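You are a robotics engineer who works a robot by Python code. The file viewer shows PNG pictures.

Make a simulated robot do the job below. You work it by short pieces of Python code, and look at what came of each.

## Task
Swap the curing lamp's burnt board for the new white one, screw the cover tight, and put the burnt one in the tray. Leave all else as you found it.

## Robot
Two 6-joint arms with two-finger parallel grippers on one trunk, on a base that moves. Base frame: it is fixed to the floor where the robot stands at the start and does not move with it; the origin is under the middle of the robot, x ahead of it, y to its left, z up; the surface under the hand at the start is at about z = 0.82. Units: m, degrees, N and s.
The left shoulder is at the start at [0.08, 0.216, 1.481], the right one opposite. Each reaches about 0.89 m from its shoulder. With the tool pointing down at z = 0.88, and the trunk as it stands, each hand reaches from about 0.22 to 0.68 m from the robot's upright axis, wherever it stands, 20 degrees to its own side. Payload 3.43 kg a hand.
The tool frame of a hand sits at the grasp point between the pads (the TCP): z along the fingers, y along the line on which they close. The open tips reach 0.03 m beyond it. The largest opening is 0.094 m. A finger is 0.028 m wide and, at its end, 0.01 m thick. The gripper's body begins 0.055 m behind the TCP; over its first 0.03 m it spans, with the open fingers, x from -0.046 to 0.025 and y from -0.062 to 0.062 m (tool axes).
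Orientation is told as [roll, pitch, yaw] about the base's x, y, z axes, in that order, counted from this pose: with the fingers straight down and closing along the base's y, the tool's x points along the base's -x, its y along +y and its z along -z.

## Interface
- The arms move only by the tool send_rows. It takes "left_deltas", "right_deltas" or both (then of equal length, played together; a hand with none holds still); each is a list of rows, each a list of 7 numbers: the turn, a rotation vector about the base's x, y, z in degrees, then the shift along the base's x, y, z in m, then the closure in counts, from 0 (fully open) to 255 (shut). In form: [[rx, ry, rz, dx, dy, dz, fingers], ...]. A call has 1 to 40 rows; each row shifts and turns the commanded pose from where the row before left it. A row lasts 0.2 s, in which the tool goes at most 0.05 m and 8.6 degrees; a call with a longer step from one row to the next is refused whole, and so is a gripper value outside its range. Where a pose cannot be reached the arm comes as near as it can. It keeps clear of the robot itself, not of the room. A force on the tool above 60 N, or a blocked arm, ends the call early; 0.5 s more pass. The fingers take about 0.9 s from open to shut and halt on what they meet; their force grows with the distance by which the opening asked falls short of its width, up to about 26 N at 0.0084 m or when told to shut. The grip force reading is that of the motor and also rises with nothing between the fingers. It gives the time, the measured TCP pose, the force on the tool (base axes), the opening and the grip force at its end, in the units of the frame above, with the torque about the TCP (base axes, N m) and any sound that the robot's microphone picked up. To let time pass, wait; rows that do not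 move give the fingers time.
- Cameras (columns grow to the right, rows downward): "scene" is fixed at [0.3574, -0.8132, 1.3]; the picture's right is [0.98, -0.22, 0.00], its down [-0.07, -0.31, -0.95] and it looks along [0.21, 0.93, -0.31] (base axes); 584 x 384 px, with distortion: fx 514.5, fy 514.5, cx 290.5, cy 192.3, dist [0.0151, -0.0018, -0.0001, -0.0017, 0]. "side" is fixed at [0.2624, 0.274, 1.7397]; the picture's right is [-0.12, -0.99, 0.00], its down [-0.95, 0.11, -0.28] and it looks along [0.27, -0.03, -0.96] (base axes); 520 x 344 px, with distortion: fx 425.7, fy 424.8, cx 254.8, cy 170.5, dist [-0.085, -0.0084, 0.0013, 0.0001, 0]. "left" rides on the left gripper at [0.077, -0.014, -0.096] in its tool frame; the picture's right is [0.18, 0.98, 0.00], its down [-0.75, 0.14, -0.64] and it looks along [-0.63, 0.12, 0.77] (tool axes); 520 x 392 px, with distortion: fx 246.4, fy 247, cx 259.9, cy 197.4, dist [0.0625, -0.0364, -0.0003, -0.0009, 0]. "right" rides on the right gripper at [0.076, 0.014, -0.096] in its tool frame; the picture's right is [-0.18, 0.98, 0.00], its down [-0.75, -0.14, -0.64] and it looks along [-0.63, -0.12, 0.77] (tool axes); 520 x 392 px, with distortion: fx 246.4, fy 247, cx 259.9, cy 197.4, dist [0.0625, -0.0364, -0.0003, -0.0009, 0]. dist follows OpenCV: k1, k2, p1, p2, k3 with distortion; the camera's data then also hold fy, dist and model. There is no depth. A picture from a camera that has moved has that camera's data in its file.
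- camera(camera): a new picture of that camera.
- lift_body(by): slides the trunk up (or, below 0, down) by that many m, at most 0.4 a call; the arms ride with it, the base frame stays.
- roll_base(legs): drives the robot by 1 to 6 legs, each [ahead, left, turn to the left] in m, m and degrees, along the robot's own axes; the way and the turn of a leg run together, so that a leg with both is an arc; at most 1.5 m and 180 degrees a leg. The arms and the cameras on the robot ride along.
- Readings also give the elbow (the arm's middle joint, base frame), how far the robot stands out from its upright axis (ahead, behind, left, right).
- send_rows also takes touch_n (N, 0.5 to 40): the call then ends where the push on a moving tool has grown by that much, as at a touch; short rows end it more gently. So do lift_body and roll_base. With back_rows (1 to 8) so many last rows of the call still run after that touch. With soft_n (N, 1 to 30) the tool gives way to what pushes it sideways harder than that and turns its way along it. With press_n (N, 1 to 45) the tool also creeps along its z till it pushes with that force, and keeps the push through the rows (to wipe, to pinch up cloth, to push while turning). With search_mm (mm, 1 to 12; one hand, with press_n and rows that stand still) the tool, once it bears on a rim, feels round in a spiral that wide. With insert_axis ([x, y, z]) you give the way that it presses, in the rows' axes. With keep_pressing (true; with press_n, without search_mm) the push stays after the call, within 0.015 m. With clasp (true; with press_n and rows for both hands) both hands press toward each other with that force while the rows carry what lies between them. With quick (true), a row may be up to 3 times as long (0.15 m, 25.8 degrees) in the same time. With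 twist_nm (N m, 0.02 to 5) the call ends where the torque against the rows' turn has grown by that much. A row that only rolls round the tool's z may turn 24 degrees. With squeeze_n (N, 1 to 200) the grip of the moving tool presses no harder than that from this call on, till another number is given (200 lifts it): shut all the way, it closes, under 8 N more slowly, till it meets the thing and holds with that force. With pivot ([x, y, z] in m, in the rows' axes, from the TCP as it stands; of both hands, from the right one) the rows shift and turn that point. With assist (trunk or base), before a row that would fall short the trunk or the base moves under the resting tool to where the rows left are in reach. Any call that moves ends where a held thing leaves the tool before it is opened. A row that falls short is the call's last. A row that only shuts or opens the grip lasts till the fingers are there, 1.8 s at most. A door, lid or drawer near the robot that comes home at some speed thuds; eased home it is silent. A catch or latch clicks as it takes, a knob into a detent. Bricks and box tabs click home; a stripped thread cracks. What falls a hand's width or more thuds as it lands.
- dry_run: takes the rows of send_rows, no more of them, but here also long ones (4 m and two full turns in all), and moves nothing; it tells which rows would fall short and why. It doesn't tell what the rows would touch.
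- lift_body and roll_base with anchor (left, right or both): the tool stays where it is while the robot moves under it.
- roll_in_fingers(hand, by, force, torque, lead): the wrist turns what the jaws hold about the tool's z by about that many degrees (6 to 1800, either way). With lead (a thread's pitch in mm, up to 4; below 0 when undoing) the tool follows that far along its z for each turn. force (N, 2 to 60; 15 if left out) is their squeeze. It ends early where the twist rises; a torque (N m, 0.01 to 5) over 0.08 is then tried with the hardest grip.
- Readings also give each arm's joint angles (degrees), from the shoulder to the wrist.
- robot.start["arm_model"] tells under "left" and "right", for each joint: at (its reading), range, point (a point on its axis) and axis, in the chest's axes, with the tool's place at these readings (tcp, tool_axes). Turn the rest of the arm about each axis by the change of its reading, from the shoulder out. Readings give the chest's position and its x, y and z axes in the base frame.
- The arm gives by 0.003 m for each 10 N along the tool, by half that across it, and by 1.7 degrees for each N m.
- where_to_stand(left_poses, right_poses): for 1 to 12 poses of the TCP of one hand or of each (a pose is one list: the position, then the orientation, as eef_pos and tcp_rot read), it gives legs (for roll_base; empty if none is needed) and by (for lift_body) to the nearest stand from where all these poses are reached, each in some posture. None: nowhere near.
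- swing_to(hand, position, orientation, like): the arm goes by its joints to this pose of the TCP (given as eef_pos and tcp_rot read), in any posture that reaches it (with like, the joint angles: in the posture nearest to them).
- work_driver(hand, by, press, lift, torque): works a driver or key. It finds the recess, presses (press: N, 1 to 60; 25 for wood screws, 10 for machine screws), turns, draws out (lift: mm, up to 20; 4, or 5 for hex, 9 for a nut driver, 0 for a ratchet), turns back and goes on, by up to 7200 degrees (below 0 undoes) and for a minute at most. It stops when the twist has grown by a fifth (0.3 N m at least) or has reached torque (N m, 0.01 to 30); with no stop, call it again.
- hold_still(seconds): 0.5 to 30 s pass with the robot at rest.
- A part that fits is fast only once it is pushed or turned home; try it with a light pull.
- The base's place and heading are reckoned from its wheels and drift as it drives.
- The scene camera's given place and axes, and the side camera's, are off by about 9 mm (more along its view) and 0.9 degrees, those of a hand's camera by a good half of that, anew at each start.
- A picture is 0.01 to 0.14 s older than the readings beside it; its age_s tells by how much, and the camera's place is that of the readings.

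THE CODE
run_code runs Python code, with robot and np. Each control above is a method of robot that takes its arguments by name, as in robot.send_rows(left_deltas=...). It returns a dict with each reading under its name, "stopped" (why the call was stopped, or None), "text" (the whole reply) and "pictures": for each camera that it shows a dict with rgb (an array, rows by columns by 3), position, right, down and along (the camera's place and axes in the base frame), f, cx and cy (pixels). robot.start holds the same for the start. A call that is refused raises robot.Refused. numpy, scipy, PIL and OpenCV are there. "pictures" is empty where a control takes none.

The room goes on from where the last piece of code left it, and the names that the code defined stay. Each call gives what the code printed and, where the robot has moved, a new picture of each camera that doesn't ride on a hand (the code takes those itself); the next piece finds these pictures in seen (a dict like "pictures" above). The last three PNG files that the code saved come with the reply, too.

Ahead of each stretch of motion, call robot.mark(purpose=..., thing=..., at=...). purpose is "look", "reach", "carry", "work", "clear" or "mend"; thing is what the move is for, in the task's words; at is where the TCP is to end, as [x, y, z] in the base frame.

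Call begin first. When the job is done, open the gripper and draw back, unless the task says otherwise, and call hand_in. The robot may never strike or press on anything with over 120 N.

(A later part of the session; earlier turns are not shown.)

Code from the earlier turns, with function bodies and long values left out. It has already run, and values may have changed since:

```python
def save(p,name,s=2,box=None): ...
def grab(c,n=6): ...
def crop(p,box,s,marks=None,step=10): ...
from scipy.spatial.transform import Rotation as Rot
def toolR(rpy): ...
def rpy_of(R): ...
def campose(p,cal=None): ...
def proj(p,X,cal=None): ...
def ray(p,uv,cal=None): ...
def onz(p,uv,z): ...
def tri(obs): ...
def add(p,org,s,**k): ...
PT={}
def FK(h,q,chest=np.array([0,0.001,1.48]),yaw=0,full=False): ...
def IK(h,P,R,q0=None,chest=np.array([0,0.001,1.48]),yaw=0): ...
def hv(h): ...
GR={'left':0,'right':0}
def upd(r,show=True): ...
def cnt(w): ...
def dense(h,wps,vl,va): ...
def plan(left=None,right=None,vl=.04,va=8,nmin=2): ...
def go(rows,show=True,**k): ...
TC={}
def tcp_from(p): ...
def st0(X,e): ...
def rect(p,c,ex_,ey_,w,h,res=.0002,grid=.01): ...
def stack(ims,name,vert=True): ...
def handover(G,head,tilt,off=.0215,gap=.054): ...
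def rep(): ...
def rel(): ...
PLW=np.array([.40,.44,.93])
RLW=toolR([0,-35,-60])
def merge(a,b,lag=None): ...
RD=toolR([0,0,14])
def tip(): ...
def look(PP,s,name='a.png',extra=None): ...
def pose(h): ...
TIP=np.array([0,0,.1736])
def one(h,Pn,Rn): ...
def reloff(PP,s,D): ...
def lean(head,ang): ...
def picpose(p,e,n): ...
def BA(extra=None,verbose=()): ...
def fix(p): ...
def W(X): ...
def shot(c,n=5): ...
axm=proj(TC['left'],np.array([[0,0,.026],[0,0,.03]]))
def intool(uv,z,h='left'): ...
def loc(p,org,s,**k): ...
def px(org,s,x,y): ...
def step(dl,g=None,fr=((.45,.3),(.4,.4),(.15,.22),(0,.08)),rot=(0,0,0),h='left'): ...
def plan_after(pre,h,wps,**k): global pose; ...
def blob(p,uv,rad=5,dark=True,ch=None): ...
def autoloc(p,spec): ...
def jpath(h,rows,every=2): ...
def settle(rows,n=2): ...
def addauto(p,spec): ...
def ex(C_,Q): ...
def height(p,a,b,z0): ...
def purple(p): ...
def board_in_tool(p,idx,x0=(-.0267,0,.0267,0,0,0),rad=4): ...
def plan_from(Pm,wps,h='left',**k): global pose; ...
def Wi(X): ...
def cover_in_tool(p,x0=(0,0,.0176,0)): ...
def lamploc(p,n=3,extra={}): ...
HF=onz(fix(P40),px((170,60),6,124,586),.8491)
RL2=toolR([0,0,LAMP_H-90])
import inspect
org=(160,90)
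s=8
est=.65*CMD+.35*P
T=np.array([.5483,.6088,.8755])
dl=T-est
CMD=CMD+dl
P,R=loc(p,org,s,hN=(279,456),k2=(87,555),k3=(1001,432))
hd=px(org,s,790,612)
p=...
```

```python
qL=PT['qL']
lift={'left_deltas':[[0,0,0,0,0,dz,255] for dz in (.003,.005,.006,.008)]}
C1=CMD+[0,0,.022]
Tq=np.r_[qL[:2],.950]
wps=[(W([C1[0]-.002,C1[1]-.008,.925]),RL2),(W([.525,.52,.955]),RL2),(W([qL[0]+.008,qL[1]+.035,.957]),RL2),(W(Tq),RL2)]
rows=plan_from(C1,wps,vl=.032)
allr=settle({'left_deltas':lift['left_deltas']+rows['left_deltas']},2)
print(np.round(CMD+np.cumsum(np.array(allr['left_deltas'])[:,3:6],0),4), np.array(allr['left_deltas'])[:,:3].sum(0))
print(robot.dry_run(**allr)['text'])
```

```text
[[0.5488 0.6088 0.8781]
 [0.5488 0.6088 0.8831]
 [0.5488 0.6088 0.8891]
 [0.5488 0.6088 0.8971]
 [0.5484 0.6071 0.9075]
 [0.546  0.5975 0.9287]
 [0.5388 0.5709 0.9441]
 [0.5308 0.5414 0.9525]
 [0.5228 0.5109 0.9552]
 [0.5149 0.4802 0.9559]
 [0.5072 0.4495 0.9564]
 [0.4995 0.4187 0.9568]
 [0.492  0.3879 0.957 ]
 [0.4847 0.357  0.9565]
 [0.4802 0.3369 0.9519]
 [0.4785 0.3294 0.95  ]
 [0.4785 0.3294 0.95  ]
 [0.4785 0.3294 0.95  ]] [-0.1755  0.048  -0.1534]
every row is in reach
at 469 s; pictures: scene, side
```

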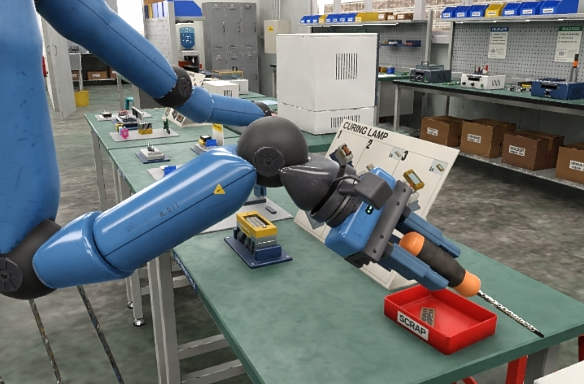

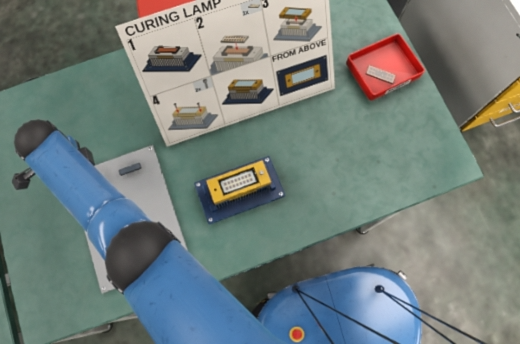

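```python
robot.mark(purpose='carry',thing='cover screw',at=W(Tq).tolist())
r=go(allr);CMD=CMD+np.array(allr['left_deltas'])[:,3:6].sum(0)
p=shot('left');P75=p
stack([crop(p,(0,0,520,392),2,[proj(fix(p),PT[n]) for n in ('bNL','bFL','qL')])],'b.png')
stack([crop(p,(200,100,330,200),9,[axm[0]])],'a.png')
```

```text
t: 473.1
left_eef_pos: [0.4785, 0.3303, 0.9507]
left_tcp_rot: [-0.1, -0.1, -76.1]
left_force: [-0.4, -0.2, -0.1]
left_mean force: [0.14, 0.28, -0.19]
left_torque: [-0.02, 0.01, -0.01]
left_width: 0.0083
left_gripper_force: 18.4
left_joint angles: [8.3, 7.0, 0.0, 107.2, 0.2, -114.3, -92.2]
left_elbow: [0.1868, 0.2461, 1.062]
right_eef_pos: [0.5978, -0.3319, 1.0651]
right_tcp_rot: [-47.7, 31.7, 100.5]
right_force: [-0.3, 0.1, -0.2]
right_mean force: [-0.09, 0.06, -0.56]
right_torque: [-0.01, 0.03, 0.01]
right_width: 0.0298
right_gripper_force: 25.6
right_joint angles: [25.1, -7.5, 0.0, 128.4, 2.0, -65.9, -131.9]
right_elbow: [0.156, -0.2006, 1.0543]
left joints allow a turn about the tool's z of: [80.0, -260.0]
trunk travel left (down, up): [-0.747, 0.093]
robot x, y, heading: [0.0599, -0.0025, 8.0]
stands out: [0.529, 0.381, 0.374, 0.459]
chest position: [0.0598, -0.0014, 1.4162]
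chest axes: [[0.9906, 0.1368, -0.0002], [-0.1368, 0.9906, 0.0], [0.0002, 0.0, 1.0]]
at 473 s; pictures: scene, side, b.png, a.png
```

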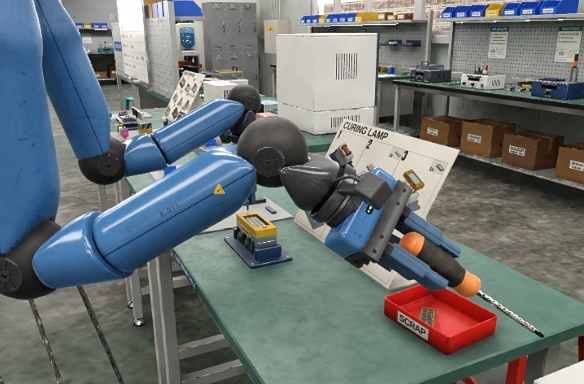

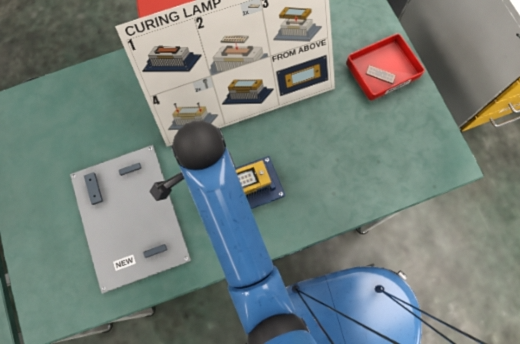

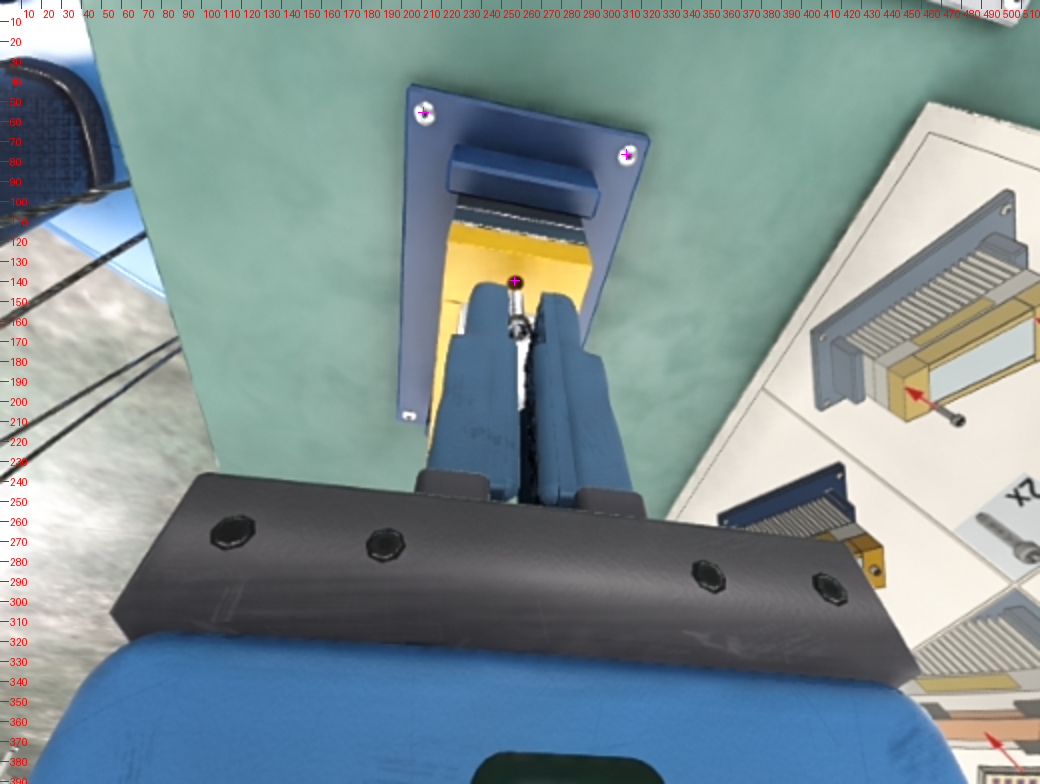

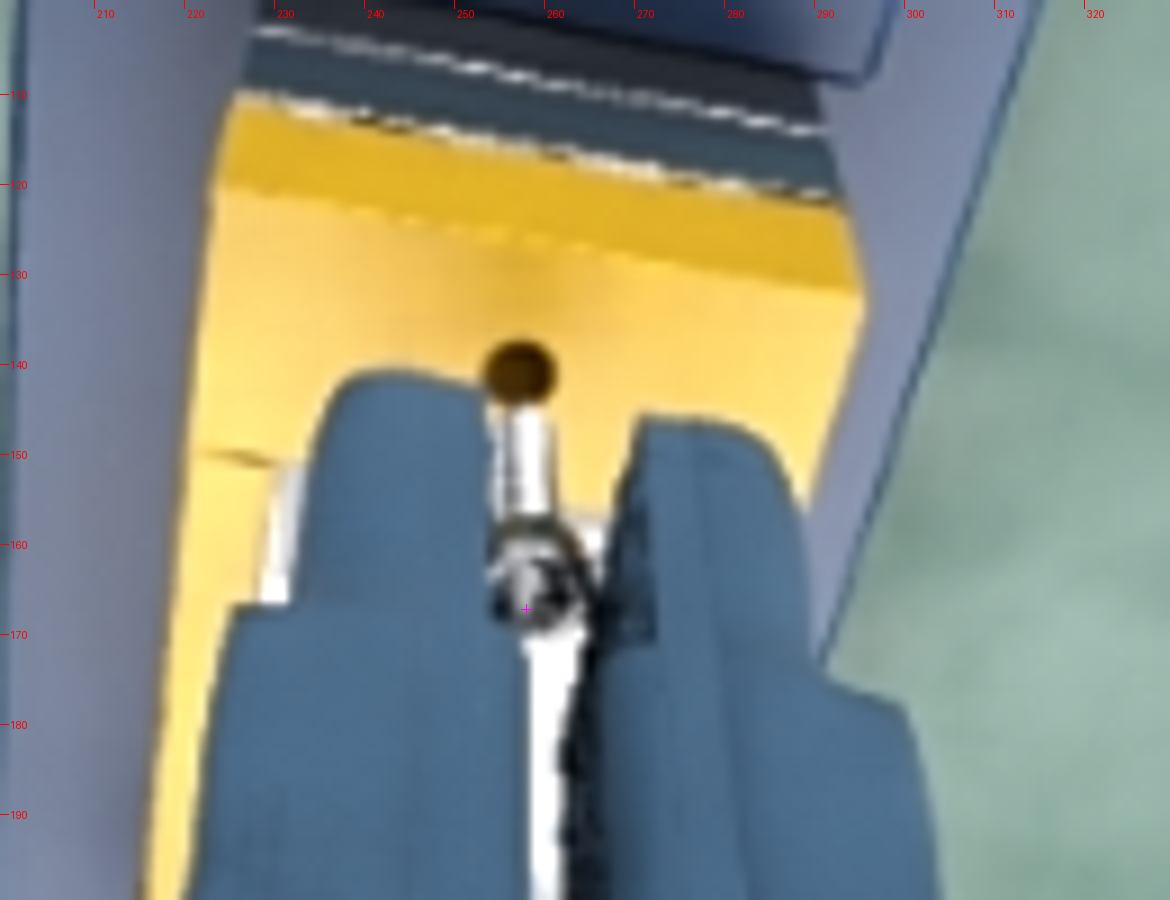

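```python
BL={'bNL':(8,False,0),'bFL':(8,False,0),'bNR':(6,False,0)}
P,R=autoloc(p,BL)
org=(200,100);s=9
hole=onz(fix(p),px(org,s,520,373),.8937);print('hole',hole,PT['tL'])
print('cNL',onz(fix(p),px(org,s,214,184),.8936),PT['cNL'],'cFL',onz(fix(p),px(org,s,868,294),.8936),PT['cFL'])
# screw end: centre of the end disc ~ 2.3 px in from its far rim
for e in ((524,428),(524,432)):
    for z in (.049,.050): print(e,z,intool(px(org,s,*e),z)*1000)
for z in (.027,.028): print('head',intool(px(org,s,531,585),z)*1000)
print('hole in tool',intool(px(org,s,520,373),P[2]-.8937)*1000)
print(CMD,P)
stack([crop(p,(240,128,280,176),20,proj(TC['left'],np.array([[0,0,.0275],[0,0,.050],[0,0,.057],[.002,0,.05],[0,.002,.05],[0,-.002,.05]])))],'a.png')
```

```text
loc [0.4788 0.3293 0.9522] [ -0.06  -0.33 -76.21] nz [-0.4  0.2 -0.3] res [ 0.1  0.   0.  -0.  -0.2 -0.1]
hole [0.4782 0.3293 0.8937] [0.4781 0.3295 0.8778]
cNL [0.4516 0.3338 0.8936] [0.4513 0.3346 0.8934] cFL [0.4998 0.3461 0.8936] [0.4994 0.3467 0.8936]
(524, 428) 0.049 [ 0.9441 -0.3443 49.    ]
(524, 428) 0.05 [ 0.4096 -0.2444 50.    ]
(524, 432) 0.049 [ 0.6171 -0.2856 49.    ]
(524, 432) 0.05 [ 0.0804 -0.1852 50.    ]
head [ 1.2528 -0.0054 27.    ]
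head [ 0.6284  0.1146 28.    ]
hole in tool [ 0.4868 -0.5429 58.5241]
[0.4785 0.3294 0.95  ] [0.4788 0.3293 0.9522]
at 473 s; pictures: a.png
```

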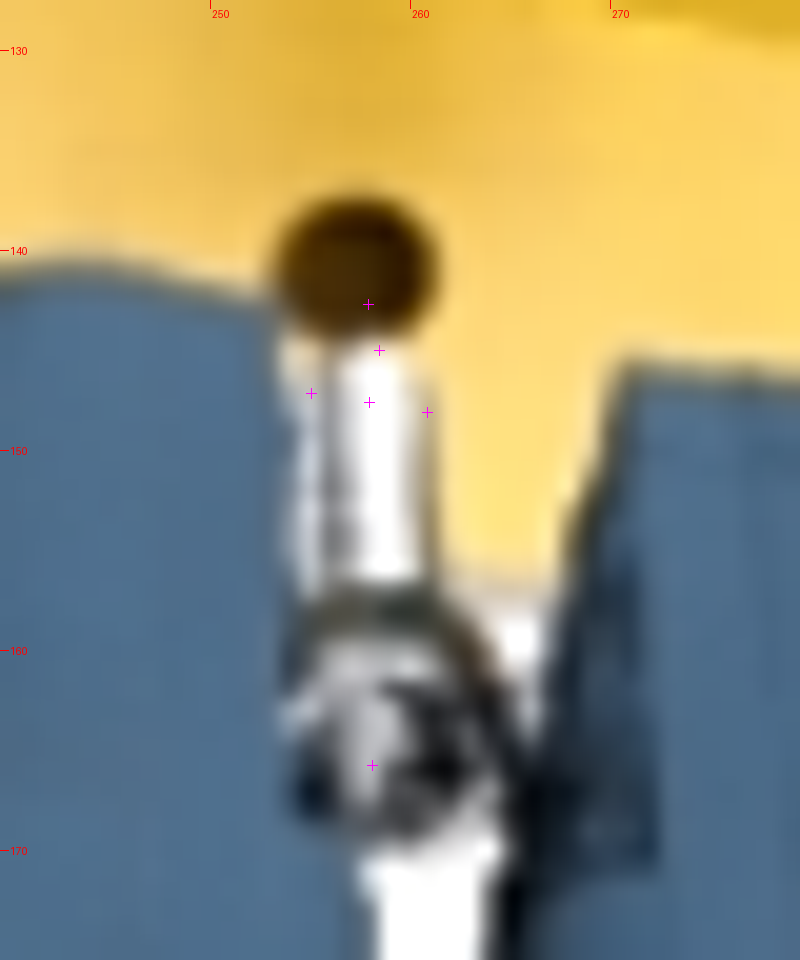

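```python
robot.mark(purpose='carry',thing='cover screw',at=W([.4784,.3292,.927]).tolist())
rows={'left_deltas':[[0,0,0,-.0001,-.0001,-.002,255],[0,0,0,0,-.0001,-.003,255]]+[[0,0,0,0,0,-.003,255]]*4+[[0,0,0,0,0,-.002,255]]*2+[[0,0,0,0,0,-.001,255]]*4}
r=go(rows,touch_n=2.5);print(r['stopped'])
p=shot('left');P,R=autoloc(p,BL)
stack([crop(p,(200,100,330,200),9,[axm[0]])],'a.png')
```

```text
t: 476.0
left_eef_pos: [0.4781, 0.3306, 0.9268]
left_tcp_rot: [0.0, 0.0, -76.1]
left_force: [1.5, 1.6, 1.0]
left_torque: [0.07, -0.04, 0.02]
left_width: 0.0083
left_gripper_force: 18.8
left_joint angles: [8.3, 5.9, 0.0, 104.1, 0.1, -109.9, -92.2]
left_elbow: [0.1814, 0.2452, 1.0591]
right_eef_pos: [0.598, -0.3316, 1.065]
right_tcp_rot: [-47.7, 31.7, 100.6]
right_force: [-0.2, -0.2, -1.0]
right_torque: [0.01, -0.01, 0.02]
right_width: 0.0298
right_gripper_force: 26.1
right_joint angles: [25.1, -7.5, 0.0, 128.4, 2.0, -65.9, -131.9]
right_elbow: [0.156, -0.2006, 1.0543]
left joints allow a turn about the tool's z of: [80.0, -260.0]
trunk travel left (down, up): [-0.747, 0.093]
robot x, y, heading: [0.0599, -0.0025, 8.0]
stands out: [0.53, 0.381, 0.374, 0.459]
chest position: [0.06, -0.0011, 1.4162]
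chest axes: [[0.9906, 0.1368, -0.0004], [-0.1368, 0.9906, -0.0002], [0.0004, 0.0002, 1.0]]
stopped in row 12 (left hand): the force on the tool changed by as much as was asked; the commanded pose now lies on the row's line, as far along as the tool got
stopped in row 12 (left hand): the force on the tool changed by as much as was asked; the commanded pose now lies on the row's line, as far along as the tool got
loc [0.4782 0.3293 0.927 ] [  0.11  -0.2  -76.14] nz [-0.4  0.1  1.2] res [-0.1 -0.1  0.1  0.   0.   0.2]
at 476 s; pictures: scene, side, a.png
```

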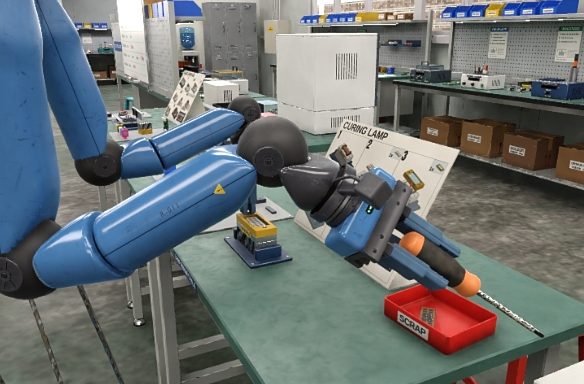

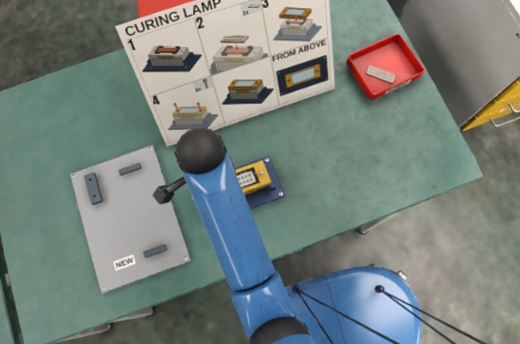

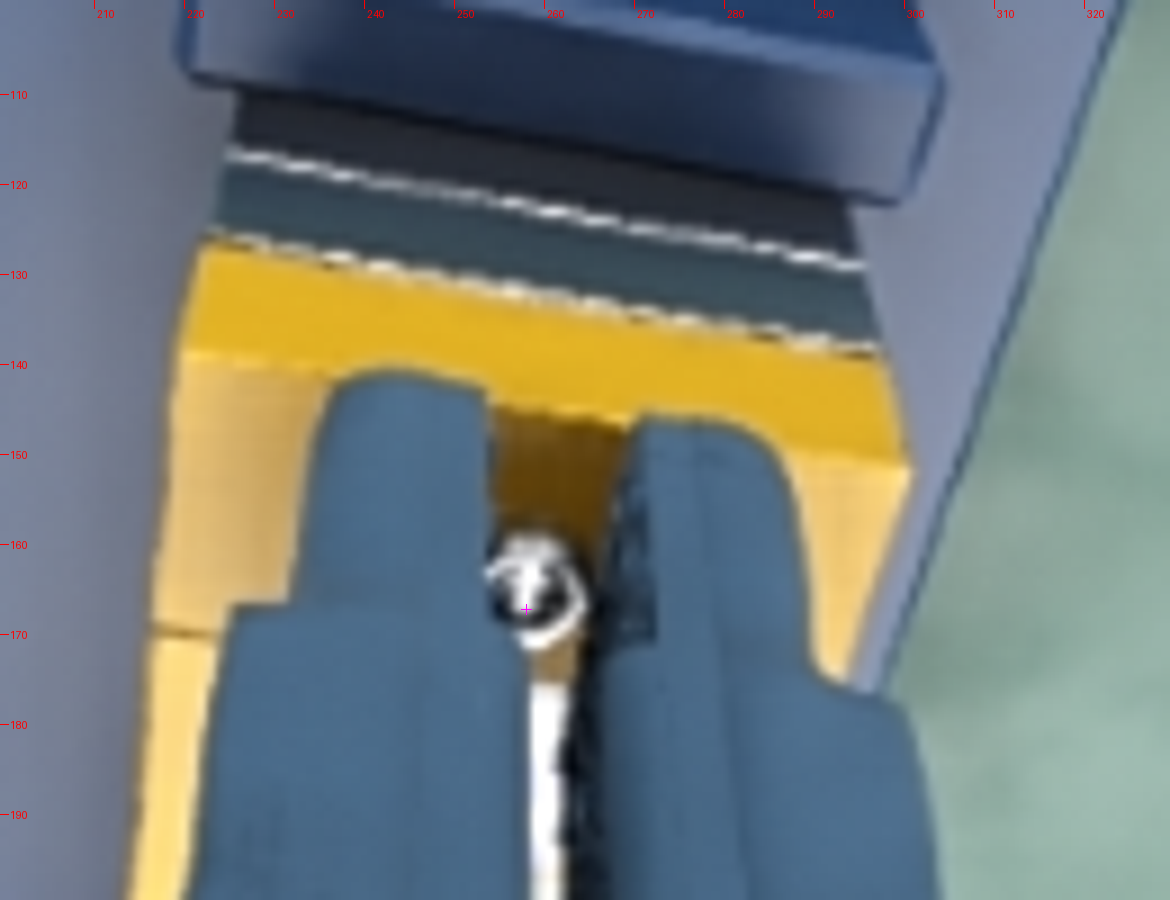

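```python
robot.mark(purpose='work',thing='cover screw',at=W([.4784,.3292,.925]).tolist())
r=upd(robot.roll_in_fingers(hand='left',by=1800,lead=.45,force=15),True)
GR['left']=cnt(r['left_width']);print(GR)
p=shot('left');P,R=autoloc(p,{k:BL[k] for k in ('bNL','bFL')})
stack([crop(p,(200,100,330,200),9,[axm[0]])],'a.png')
```

```text
t: 534.3
left_eef_pos: [0.4791, 0.3305, 0.9247]
left_tcp_rot: [-0.1, -0.6, -137.3]
left_force: [0.7, 0.2, -0.4]
left_mean force: [-0.5, 0.33, 0.5]
left_torque: [0.02, -0.02, 0.0]
left_width: 0.0154
left_gripper_force: 0.2
left_joint angles: [8.4, 6.1, 0.0, 103.3, 0.2, -110.0, -153.6]
left_elbow: [0.1796, 0.2411, 1.0584]
right_eef_pos: [0.5979, -0.332, 1.0649]
right_tcp_rot: [-47.7, 31.7, 100.5]
right_force: [-0.1, 0.8, -1.8]
right_mean force: [-0.12, -0.08, -0.59]
right_torque: [0.0, 0.04, 0.05]
right_width: 0.0298
right_gripper_force: 26.5
right_joint angles: [25.1, -7.5, 0.0, 128.4, 2.0, -65.9, -131.9]
right_elbow: [0.156, -0.2006, 1.0543]
trunk travel left (down, up): [-0.747, 0.093]
robot x, y, heading: [0.0599, -0.0025, 8.0]
stands out: [0.542, 0.381, 0.354, 0.459]
chest position: [0.06, -0.0015, 1.4162]
chest axes: [[0.9906, 0.1367, -0.0003], [-0.1367, 0.9906, 0.0001], [0.0004, 0.0, 1.0]]
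fingers rolled: 1500.0
strokes: 9
{'left': 213.22340425531914, 'right': 255.0}
loc [0.4779 0.3299 0.9249] [   0.05   -0.7  -137.41] nz [-1.1 -1.   0.5] res [-0.2 -0.   0.1  0.1]
at 534 s; pictures: scene, side, a.png
```

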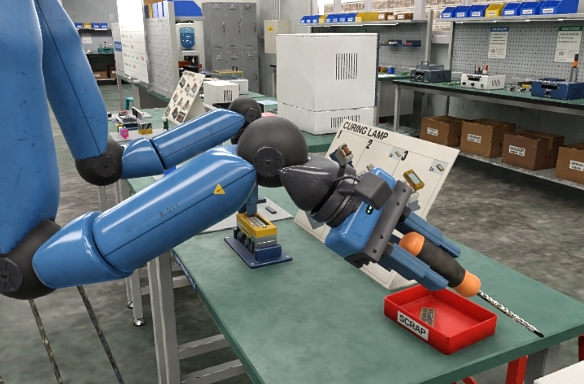

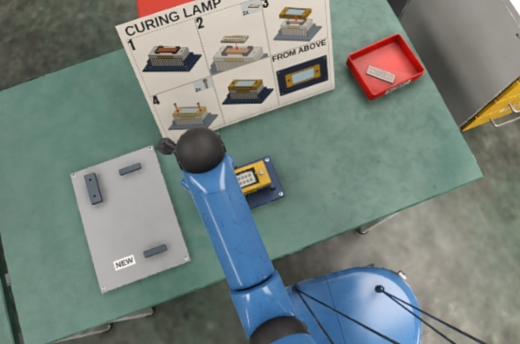

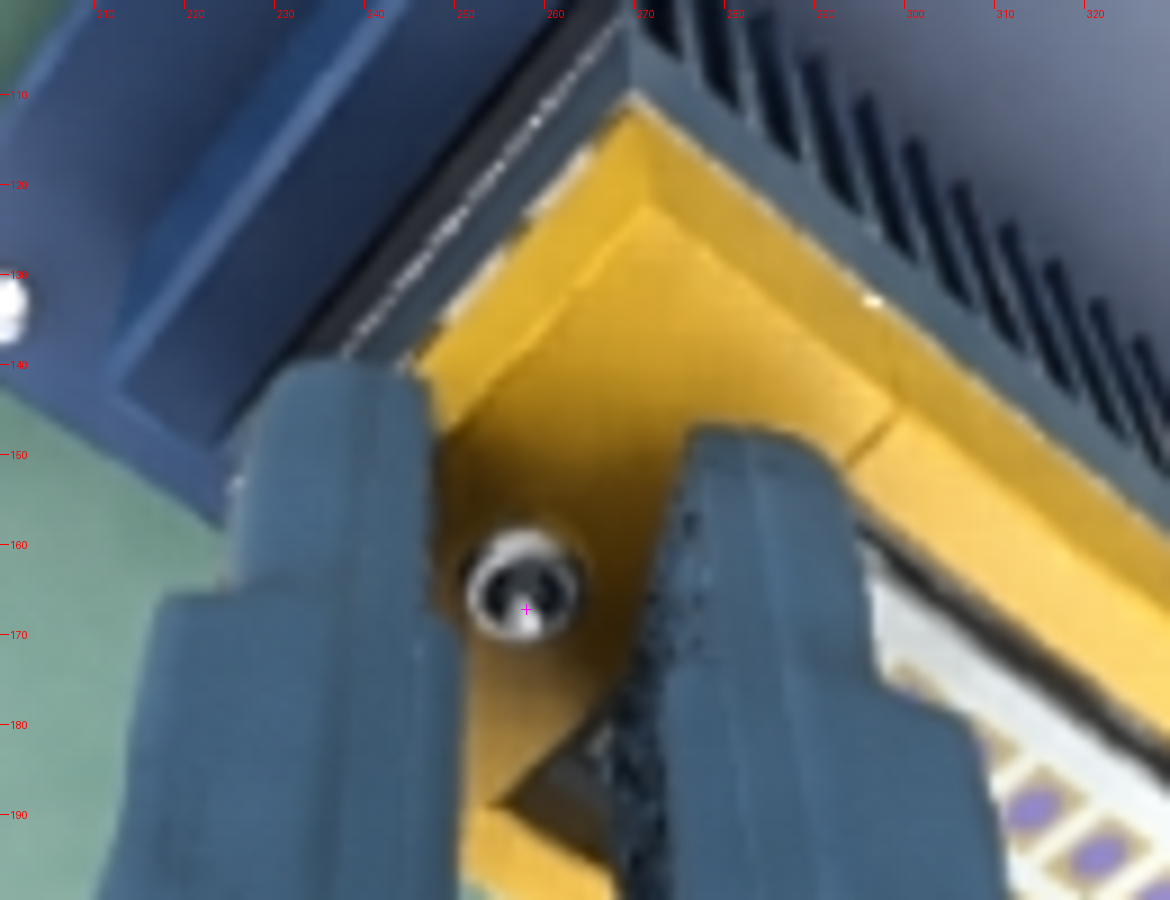

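```python
print(r['stopped']);print(r['text'][-700:]);print([k for k in r.keys()])
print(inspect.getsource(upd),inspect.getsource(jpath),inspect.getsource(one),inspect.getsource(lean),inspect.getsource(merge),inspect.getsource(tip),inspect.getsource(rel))
print(PLW,rpy_of(RLW),rpy_of(RD))
print(onz(fix(p),px(org,s,523,593),.8968))
```

```text
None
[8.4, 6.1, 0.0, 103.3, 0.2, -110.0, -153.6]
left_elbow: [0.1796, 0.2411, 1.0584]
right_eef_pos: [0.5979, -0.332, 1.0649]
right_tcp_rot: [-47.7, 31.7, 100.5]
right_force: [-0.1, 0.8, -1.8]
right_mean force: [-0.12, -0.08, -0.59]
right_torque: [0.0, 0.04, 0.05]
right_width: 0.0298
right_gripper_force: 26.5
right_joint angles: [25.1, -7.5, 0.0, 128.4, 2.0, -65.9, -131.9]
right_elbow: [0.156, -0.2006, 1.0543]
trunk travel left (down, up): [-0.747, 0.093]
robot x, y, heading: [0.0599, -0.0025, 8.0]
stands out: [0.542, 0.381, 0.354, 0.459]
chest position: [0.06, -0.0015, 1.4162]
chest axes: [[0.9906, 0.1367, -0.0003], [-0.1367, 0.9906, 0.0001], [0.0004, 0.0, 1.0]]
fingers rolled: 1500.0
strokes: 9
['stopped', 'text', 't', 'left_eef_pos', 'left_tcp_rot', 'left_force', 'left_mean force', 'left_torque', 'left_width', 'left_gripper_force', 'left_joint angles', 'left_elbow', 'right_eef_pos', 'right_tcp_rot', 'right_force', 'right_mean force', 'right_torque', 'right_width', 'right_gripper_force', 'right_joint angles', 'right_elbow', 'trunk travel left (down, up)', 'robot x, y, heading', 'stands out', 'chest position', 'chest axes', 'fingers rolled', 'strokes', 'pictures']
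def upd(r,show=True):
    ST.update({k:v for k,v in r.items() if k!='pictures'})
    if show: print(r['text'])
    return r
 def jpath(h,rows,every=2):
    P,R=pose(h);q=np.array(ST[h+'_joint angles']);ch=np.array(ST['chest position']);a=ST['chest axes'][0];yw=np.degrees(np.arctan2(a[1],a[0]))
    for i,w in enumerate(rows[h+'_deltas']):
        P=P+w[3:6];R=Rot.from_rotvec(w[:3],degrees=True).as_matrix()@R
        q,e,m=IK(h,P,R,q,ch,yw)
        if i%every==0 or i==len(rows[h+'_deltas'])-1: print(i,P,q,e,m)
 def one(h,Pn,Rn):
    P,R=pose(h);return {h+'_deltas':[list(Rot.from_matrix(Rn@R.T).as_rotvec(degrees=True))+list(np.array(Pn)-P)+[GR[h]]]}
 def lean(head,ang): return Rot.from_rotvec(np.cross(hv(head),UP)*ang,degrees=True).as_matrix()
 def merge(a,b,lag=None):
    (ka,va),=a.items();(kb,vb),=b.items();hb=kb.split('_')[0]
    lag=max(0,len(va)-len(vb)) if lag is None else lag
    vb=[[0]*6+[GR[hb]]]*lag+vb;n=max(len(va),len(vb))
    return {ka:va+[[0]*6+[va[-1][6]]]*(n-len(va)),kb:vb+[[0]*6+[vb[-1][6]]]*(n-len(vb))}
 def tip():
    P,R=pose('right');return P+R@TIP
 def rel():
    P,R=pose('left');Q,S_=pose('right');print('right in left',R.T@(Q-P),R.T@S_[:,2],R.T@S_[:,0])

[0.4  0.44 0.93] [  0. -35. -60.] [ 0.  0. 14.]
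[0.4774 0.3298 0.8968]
at 534 s; pictures: none, as the robot has not moved
```

```python
P,_=pose('left')
robot.mark(purpose='clear',thing='cover screw',at=(P+[0,0,.065]).tolist())
r=upd(robot.lift_body(by=.065),True)
p=shot('left');P76=p
stack([crop(p,(0,0,520,392),2,[proj(fix(p),PT[n]) for n in ('bNL','bFL','sL','sR')])],'b.png')
```

```text
t: 535.7
left_eef_pos: [0.4777, 0.3304, 0.9902]
left_tcp_rot: [-0.1, -0.6, -137.3]
left_force: [0.6, -1.5, -0.1]
left_torque: [-0.01, 0.01, -0.02]
left_width: 0.0154
left_gripper_force: 0.0
left_joint angles: [8.5, 6.0, 0.0, 103.4, 0.2, -110.0, -153.6]
left_elbow: [0.1779, 0.2462, 1.122]
right_eef_pos: [0.6004, -0.3315, 1.1281]
right_tcp_rot: [-47.7, 31.7, 100.6]
right_force: [0.0, -0.3, -0.1]
right_torque: [0.03, 0.05, -0.03]
right_width: 0.0298
right_gripper_force: 25.8
right_joint angles: [25.0, -7.5, 0.0, 128.3, 1.9, -65.9, -131.9]
right_elbow: [0.1554, -0.2006, 1.1164]
trunk travel left (down, up): [-0.812, 0.028]
robot x, y, heading: [0.0599, -0.0025, 8.0]
stands out: [0.542, 0.381, 0.354, 0.459]
chest position: [0.0586, -0.0006, 1.4808]
chest axes: [[0.9906, 0.1368, -0.0001], [-0.1368, 0.9906, 0.0], [0.0001, 0.0, 1.0]]
at 536 s; pictures: scene, side, b.png
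```

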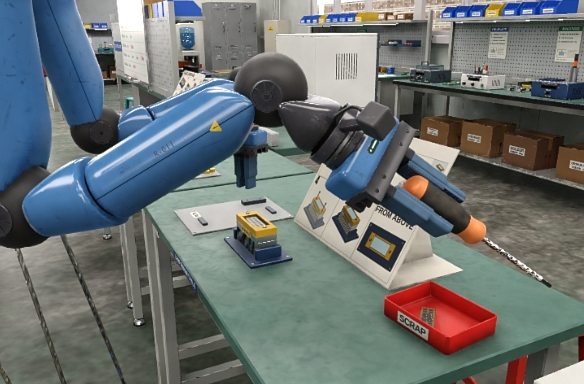

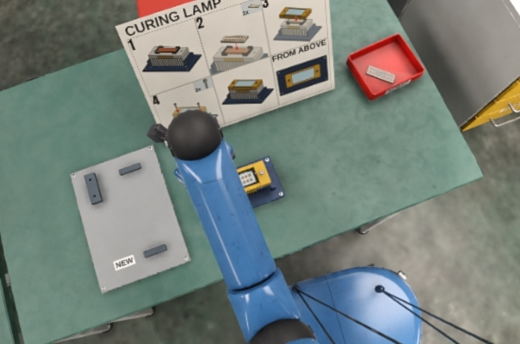

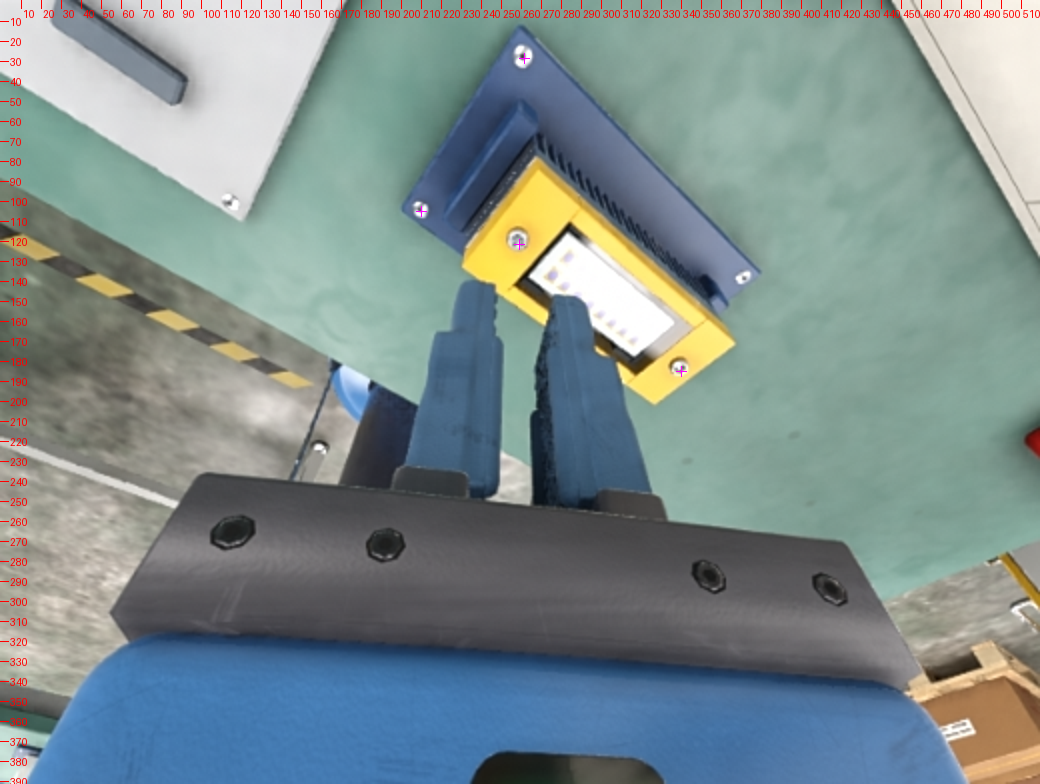

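```python
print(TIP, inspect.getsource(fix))
for n in ('sL','sR'):
    Xt=RLW.T@(PT[n]-PLW);print(n,Xt,proj(TC['left'],Xt))
RD2=toolR([0,0,190])
sR=PT['sR'].copy();sR[2]=.897
PR=W(sR+[0,0,.012])-RD2@TIP
rr=plan(right=[(np.array([.56,.08,1.125]),lean(25,22)@toolR([0,0,160])),(PR+[.004,-.012,.02],lean(25,2)@toolR([0,0,188])),(PR,RD2)],vl=.04,va=7.5)
rl=plan(left=[(np.array([.435,.40,.98]),toolR([0,-14,-100]),cnt(.035)),(PLW,RLW,cnt(.056))])
rows=settle(merge(rr,rl,0),2)
print(len(rr['right_deltas']),len(rl['left_deltas']))
print(robot.dry_run(**rows)['text'])
jpath('right',rr);jpath('left',rl)
P,R=pose('right')
for w in rr['right_deltas']:
    P=P+w[3:6];R=Rot.from_rotvec(w[:3],degrees=True).as_matrix()@R;print(P+R@TIP)
```

```text
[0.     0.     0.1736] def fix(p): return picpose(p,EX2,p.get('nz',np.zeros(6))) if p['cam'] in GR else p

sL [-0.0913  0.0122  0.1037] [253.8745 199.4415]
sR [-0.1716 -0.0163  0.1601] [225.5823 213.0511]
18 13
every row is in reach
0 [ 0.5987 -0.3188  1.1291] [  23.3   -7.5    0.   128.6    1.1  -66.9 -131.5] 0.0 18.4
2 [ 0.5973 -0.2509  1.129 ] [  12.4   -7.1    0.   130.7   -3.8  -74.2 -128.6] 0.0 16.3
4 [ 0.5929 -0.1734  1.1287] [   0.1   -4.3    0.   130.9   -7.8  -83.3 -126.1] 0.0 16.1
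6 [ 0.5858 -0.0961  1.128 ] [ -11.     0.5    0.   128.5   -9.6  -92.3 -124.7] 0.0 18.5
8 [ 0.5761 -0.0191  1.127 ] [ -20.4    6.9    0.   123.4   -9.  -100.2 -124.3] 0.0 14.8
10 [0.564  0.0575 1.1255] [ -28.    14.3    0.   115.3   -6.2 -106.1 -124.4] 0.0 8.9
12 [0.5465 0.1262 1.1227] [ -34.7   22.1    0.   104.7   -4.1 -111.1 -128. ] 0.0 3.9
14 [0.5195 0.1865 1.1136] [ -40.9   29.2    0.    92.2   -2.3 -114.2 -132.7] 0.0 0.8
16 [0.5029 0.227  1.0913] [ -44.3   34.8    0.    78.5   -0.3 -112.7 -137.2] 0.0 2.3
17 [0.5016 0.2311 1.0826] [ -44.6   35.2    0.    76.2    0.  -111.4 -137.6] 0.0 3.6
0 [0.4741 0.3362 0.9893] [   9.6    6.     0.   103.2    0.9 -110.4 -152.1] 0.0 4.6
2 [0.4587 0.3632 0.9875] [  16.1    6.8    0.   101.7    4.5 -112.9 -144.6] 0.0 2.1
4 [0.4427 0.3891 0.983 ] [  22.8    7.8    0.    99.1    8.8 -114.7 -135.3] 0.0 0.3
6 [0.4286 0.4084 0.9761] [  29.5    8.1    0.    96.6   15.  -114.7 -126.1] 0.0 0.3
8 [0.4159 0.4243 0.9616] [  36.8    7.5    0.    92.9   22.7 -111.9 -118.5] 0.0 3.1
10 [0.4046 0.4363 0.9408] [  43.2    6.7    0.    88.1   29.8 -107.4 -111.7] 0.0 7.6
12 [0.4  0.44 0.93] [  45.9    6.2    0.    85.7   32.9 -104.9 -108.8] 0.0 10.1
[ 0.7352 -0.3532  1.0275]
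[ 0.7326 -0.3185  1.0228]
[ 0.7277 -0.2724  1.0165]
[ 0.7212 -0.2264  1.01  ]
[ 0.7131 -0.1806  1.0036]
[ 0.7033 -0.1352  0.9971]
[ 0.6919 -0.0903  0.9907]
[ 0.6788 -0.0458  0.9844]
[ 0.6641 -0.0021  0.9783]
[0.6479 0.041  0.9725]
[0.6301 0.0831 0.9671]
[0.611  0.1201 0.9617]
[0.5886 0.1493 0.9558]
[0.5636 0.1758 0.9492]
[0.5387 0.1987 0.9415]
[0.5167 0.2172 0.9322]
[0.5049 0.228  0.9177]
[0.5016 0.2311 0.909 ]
at 536 s; pictures: scene, side
```

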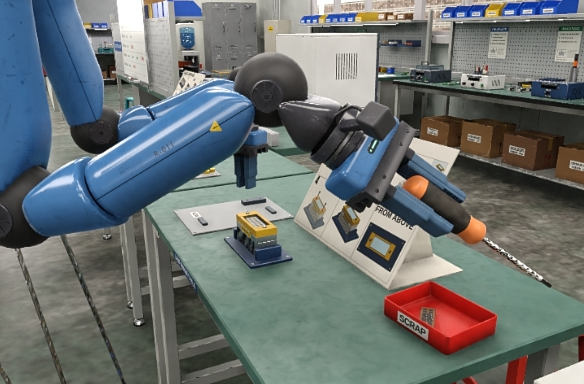

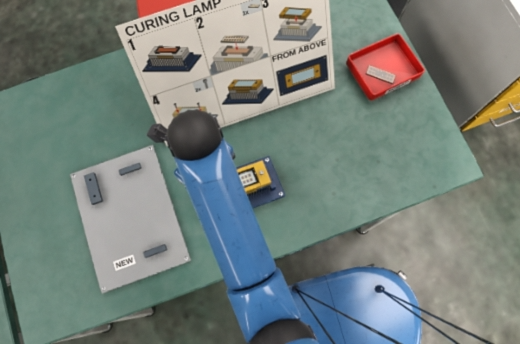

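```python
rl=plan(left=[(np.array([.435,.40,.97]),toolR([0,-14,-100]),cnt(.035)),(PLW,RLW,cnt(.056))])
rr=plan(right=[(np.array([.56,.08,1.12]),lean(25,22)@toolR([0,0,160])),(PR+[.004,-.012,.015],lean(25,2)@toolR([0,0,188])),(PR,RD2)],vl=.04,va=7.5)
rows=settle(merge(rr,rl,0),2)
t=robot.dry_run(**rows)['text'];print(t)
assert 'every row' in t
robot.mark(purpose='carry',thing='screwdriver to the right cover screw',at=PR.tolist())
r=go(rows)
PP={c:shot(c) for c in ('left','right','scene')}
print(tip(),W(sR))
look(PP,W(sR))
```

```text
every row is in reach
t: 539.8
left_eef_pos: [0.4015, 0.44, 0.932]
left_tcp_rot: [0.2, -34.9, -60.0]
left_force: [0.1, -0.5, 0.6]
left_mean force: [-0.12, -0.14, 0.08]
left_torque: [0.0, 0.0, 0.03]
left_width: 0.0561
left_gripper_force: 0.0
left_joint angles: [45.8, 6.3, 0.0, 86.0, 32.9, -105.0, -108.5]
left_elbow: [0.1549, 0.2855, 1.1259]
right_eef_pos: [0.501, 0.2337, 1.0817]
right_tcp_rot: [0.1, 0.1, -169.9]
right_force: [-1.0, 0.1, -0.9]
right_mean force: [0.05, 0.15, -1.0]
right_torque: [0.02, -0.01, 0.0]
right_width: 0.0298
right_gripper_force: 25.5
right_joint angles: [-44.8, 35.6, 0.0, 75.7, -0.1, -111.2, -137.4]
right_elbow: [0.3144, -0.0115, 1.207]
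left joints allow a turn about the tool's z of: [60.0, -280.0]
right joints allow a turn about the tool's z of: [310.0, -30.0]
trunk travel left (down, up): [-0.812, 0.028]
robot x, y, heading: [0.0599, -0.0025, 8.0]
stands out: [0.575, 0.381, 0.565, 0.323]
chest position: [0.0587, -0.0006, 1.4808]
chest axes: [[0.9906, 0.1368, -0.0001], [-0.1368, 0.9906, 0.0], [0.0001, 0.0, 1.0]]
[0.502  0.2333 0.9083] [0.5016 0.2311 0.897 ]
at 540 s; pictures: scene, side, a.png
```

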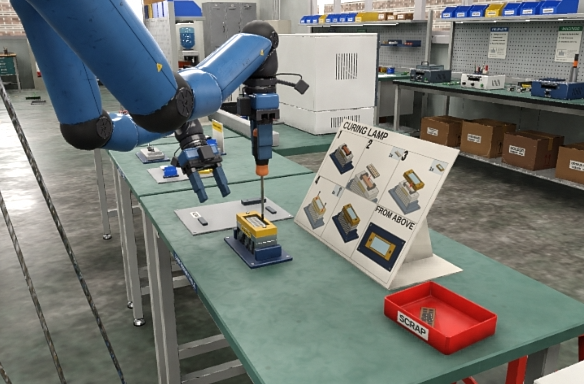

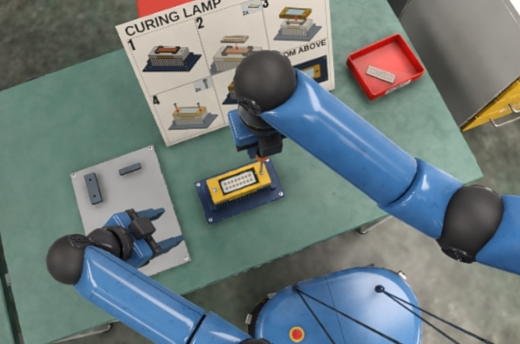

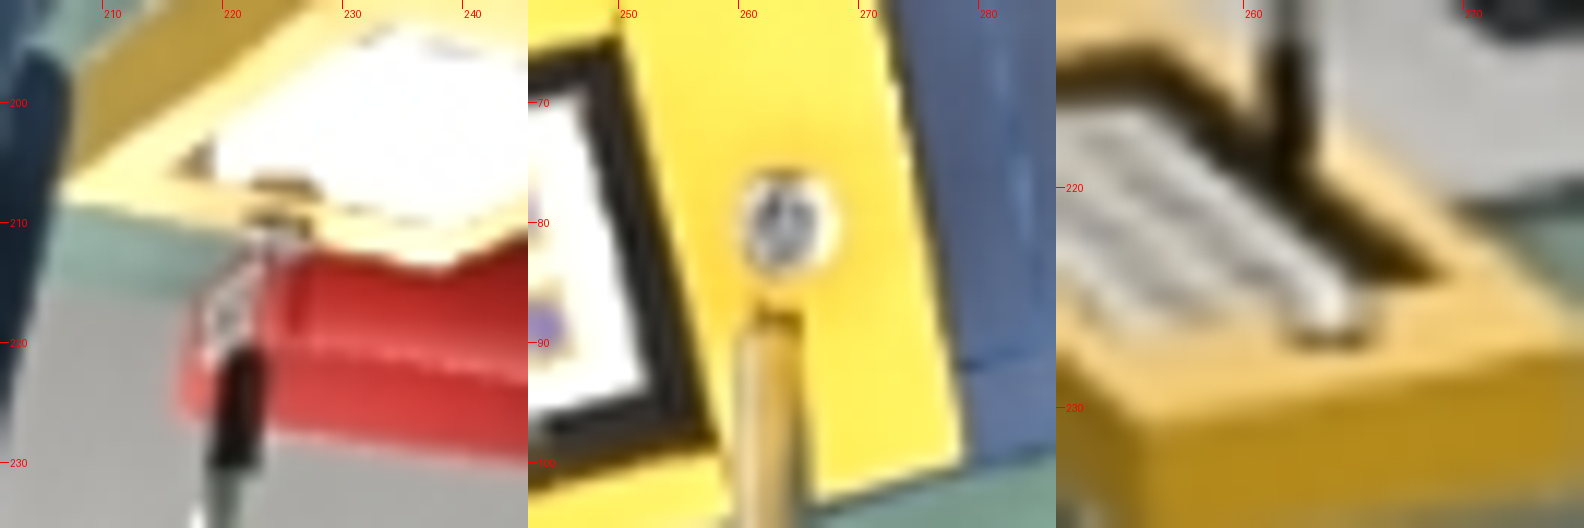

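```python
for c in PP: print(c,proj(PP[c],W(sR)),proj(PP[c],tip()))
print(proj(TC['right'],TIP))
off=reloff(PP,W(sR),{'left':(np.array([224.7,209.4]),(221.5,220.3)),'right':(np.array([263.75,80.25]),(263.3,87.7)),'scene':(np.array([263.9,225.4]),(262.2,219))})
p=PP['right']
stack([crop(p,(0,0,520,392),2,[proj(fix(p),PT[n]) for n in ('bNL','bFL','bNR','bFR','sL','sR')])],'b.png')
stack([crop(PP['left'],(195,190,255,280),9),crop(PP['right'],(235,60,295,150),9),crop(PP['scene'],(245,175,281,235),14)],'a.png',False)
```

```text
left [224.7116 211.7111] [224.6978 219.3461]
right [264.9369  82.9317] [263.0229  85.7471]
scene [263.5793 225.5946] [263.4677 220.3834]
[263.1477  85.1864]
off [-2.9073  0.5563 16.0395] res [ 0.2 -0.3  0.1  0.1  0.2 -0.5]
at 540 s; pictures: b.png, a.png
```

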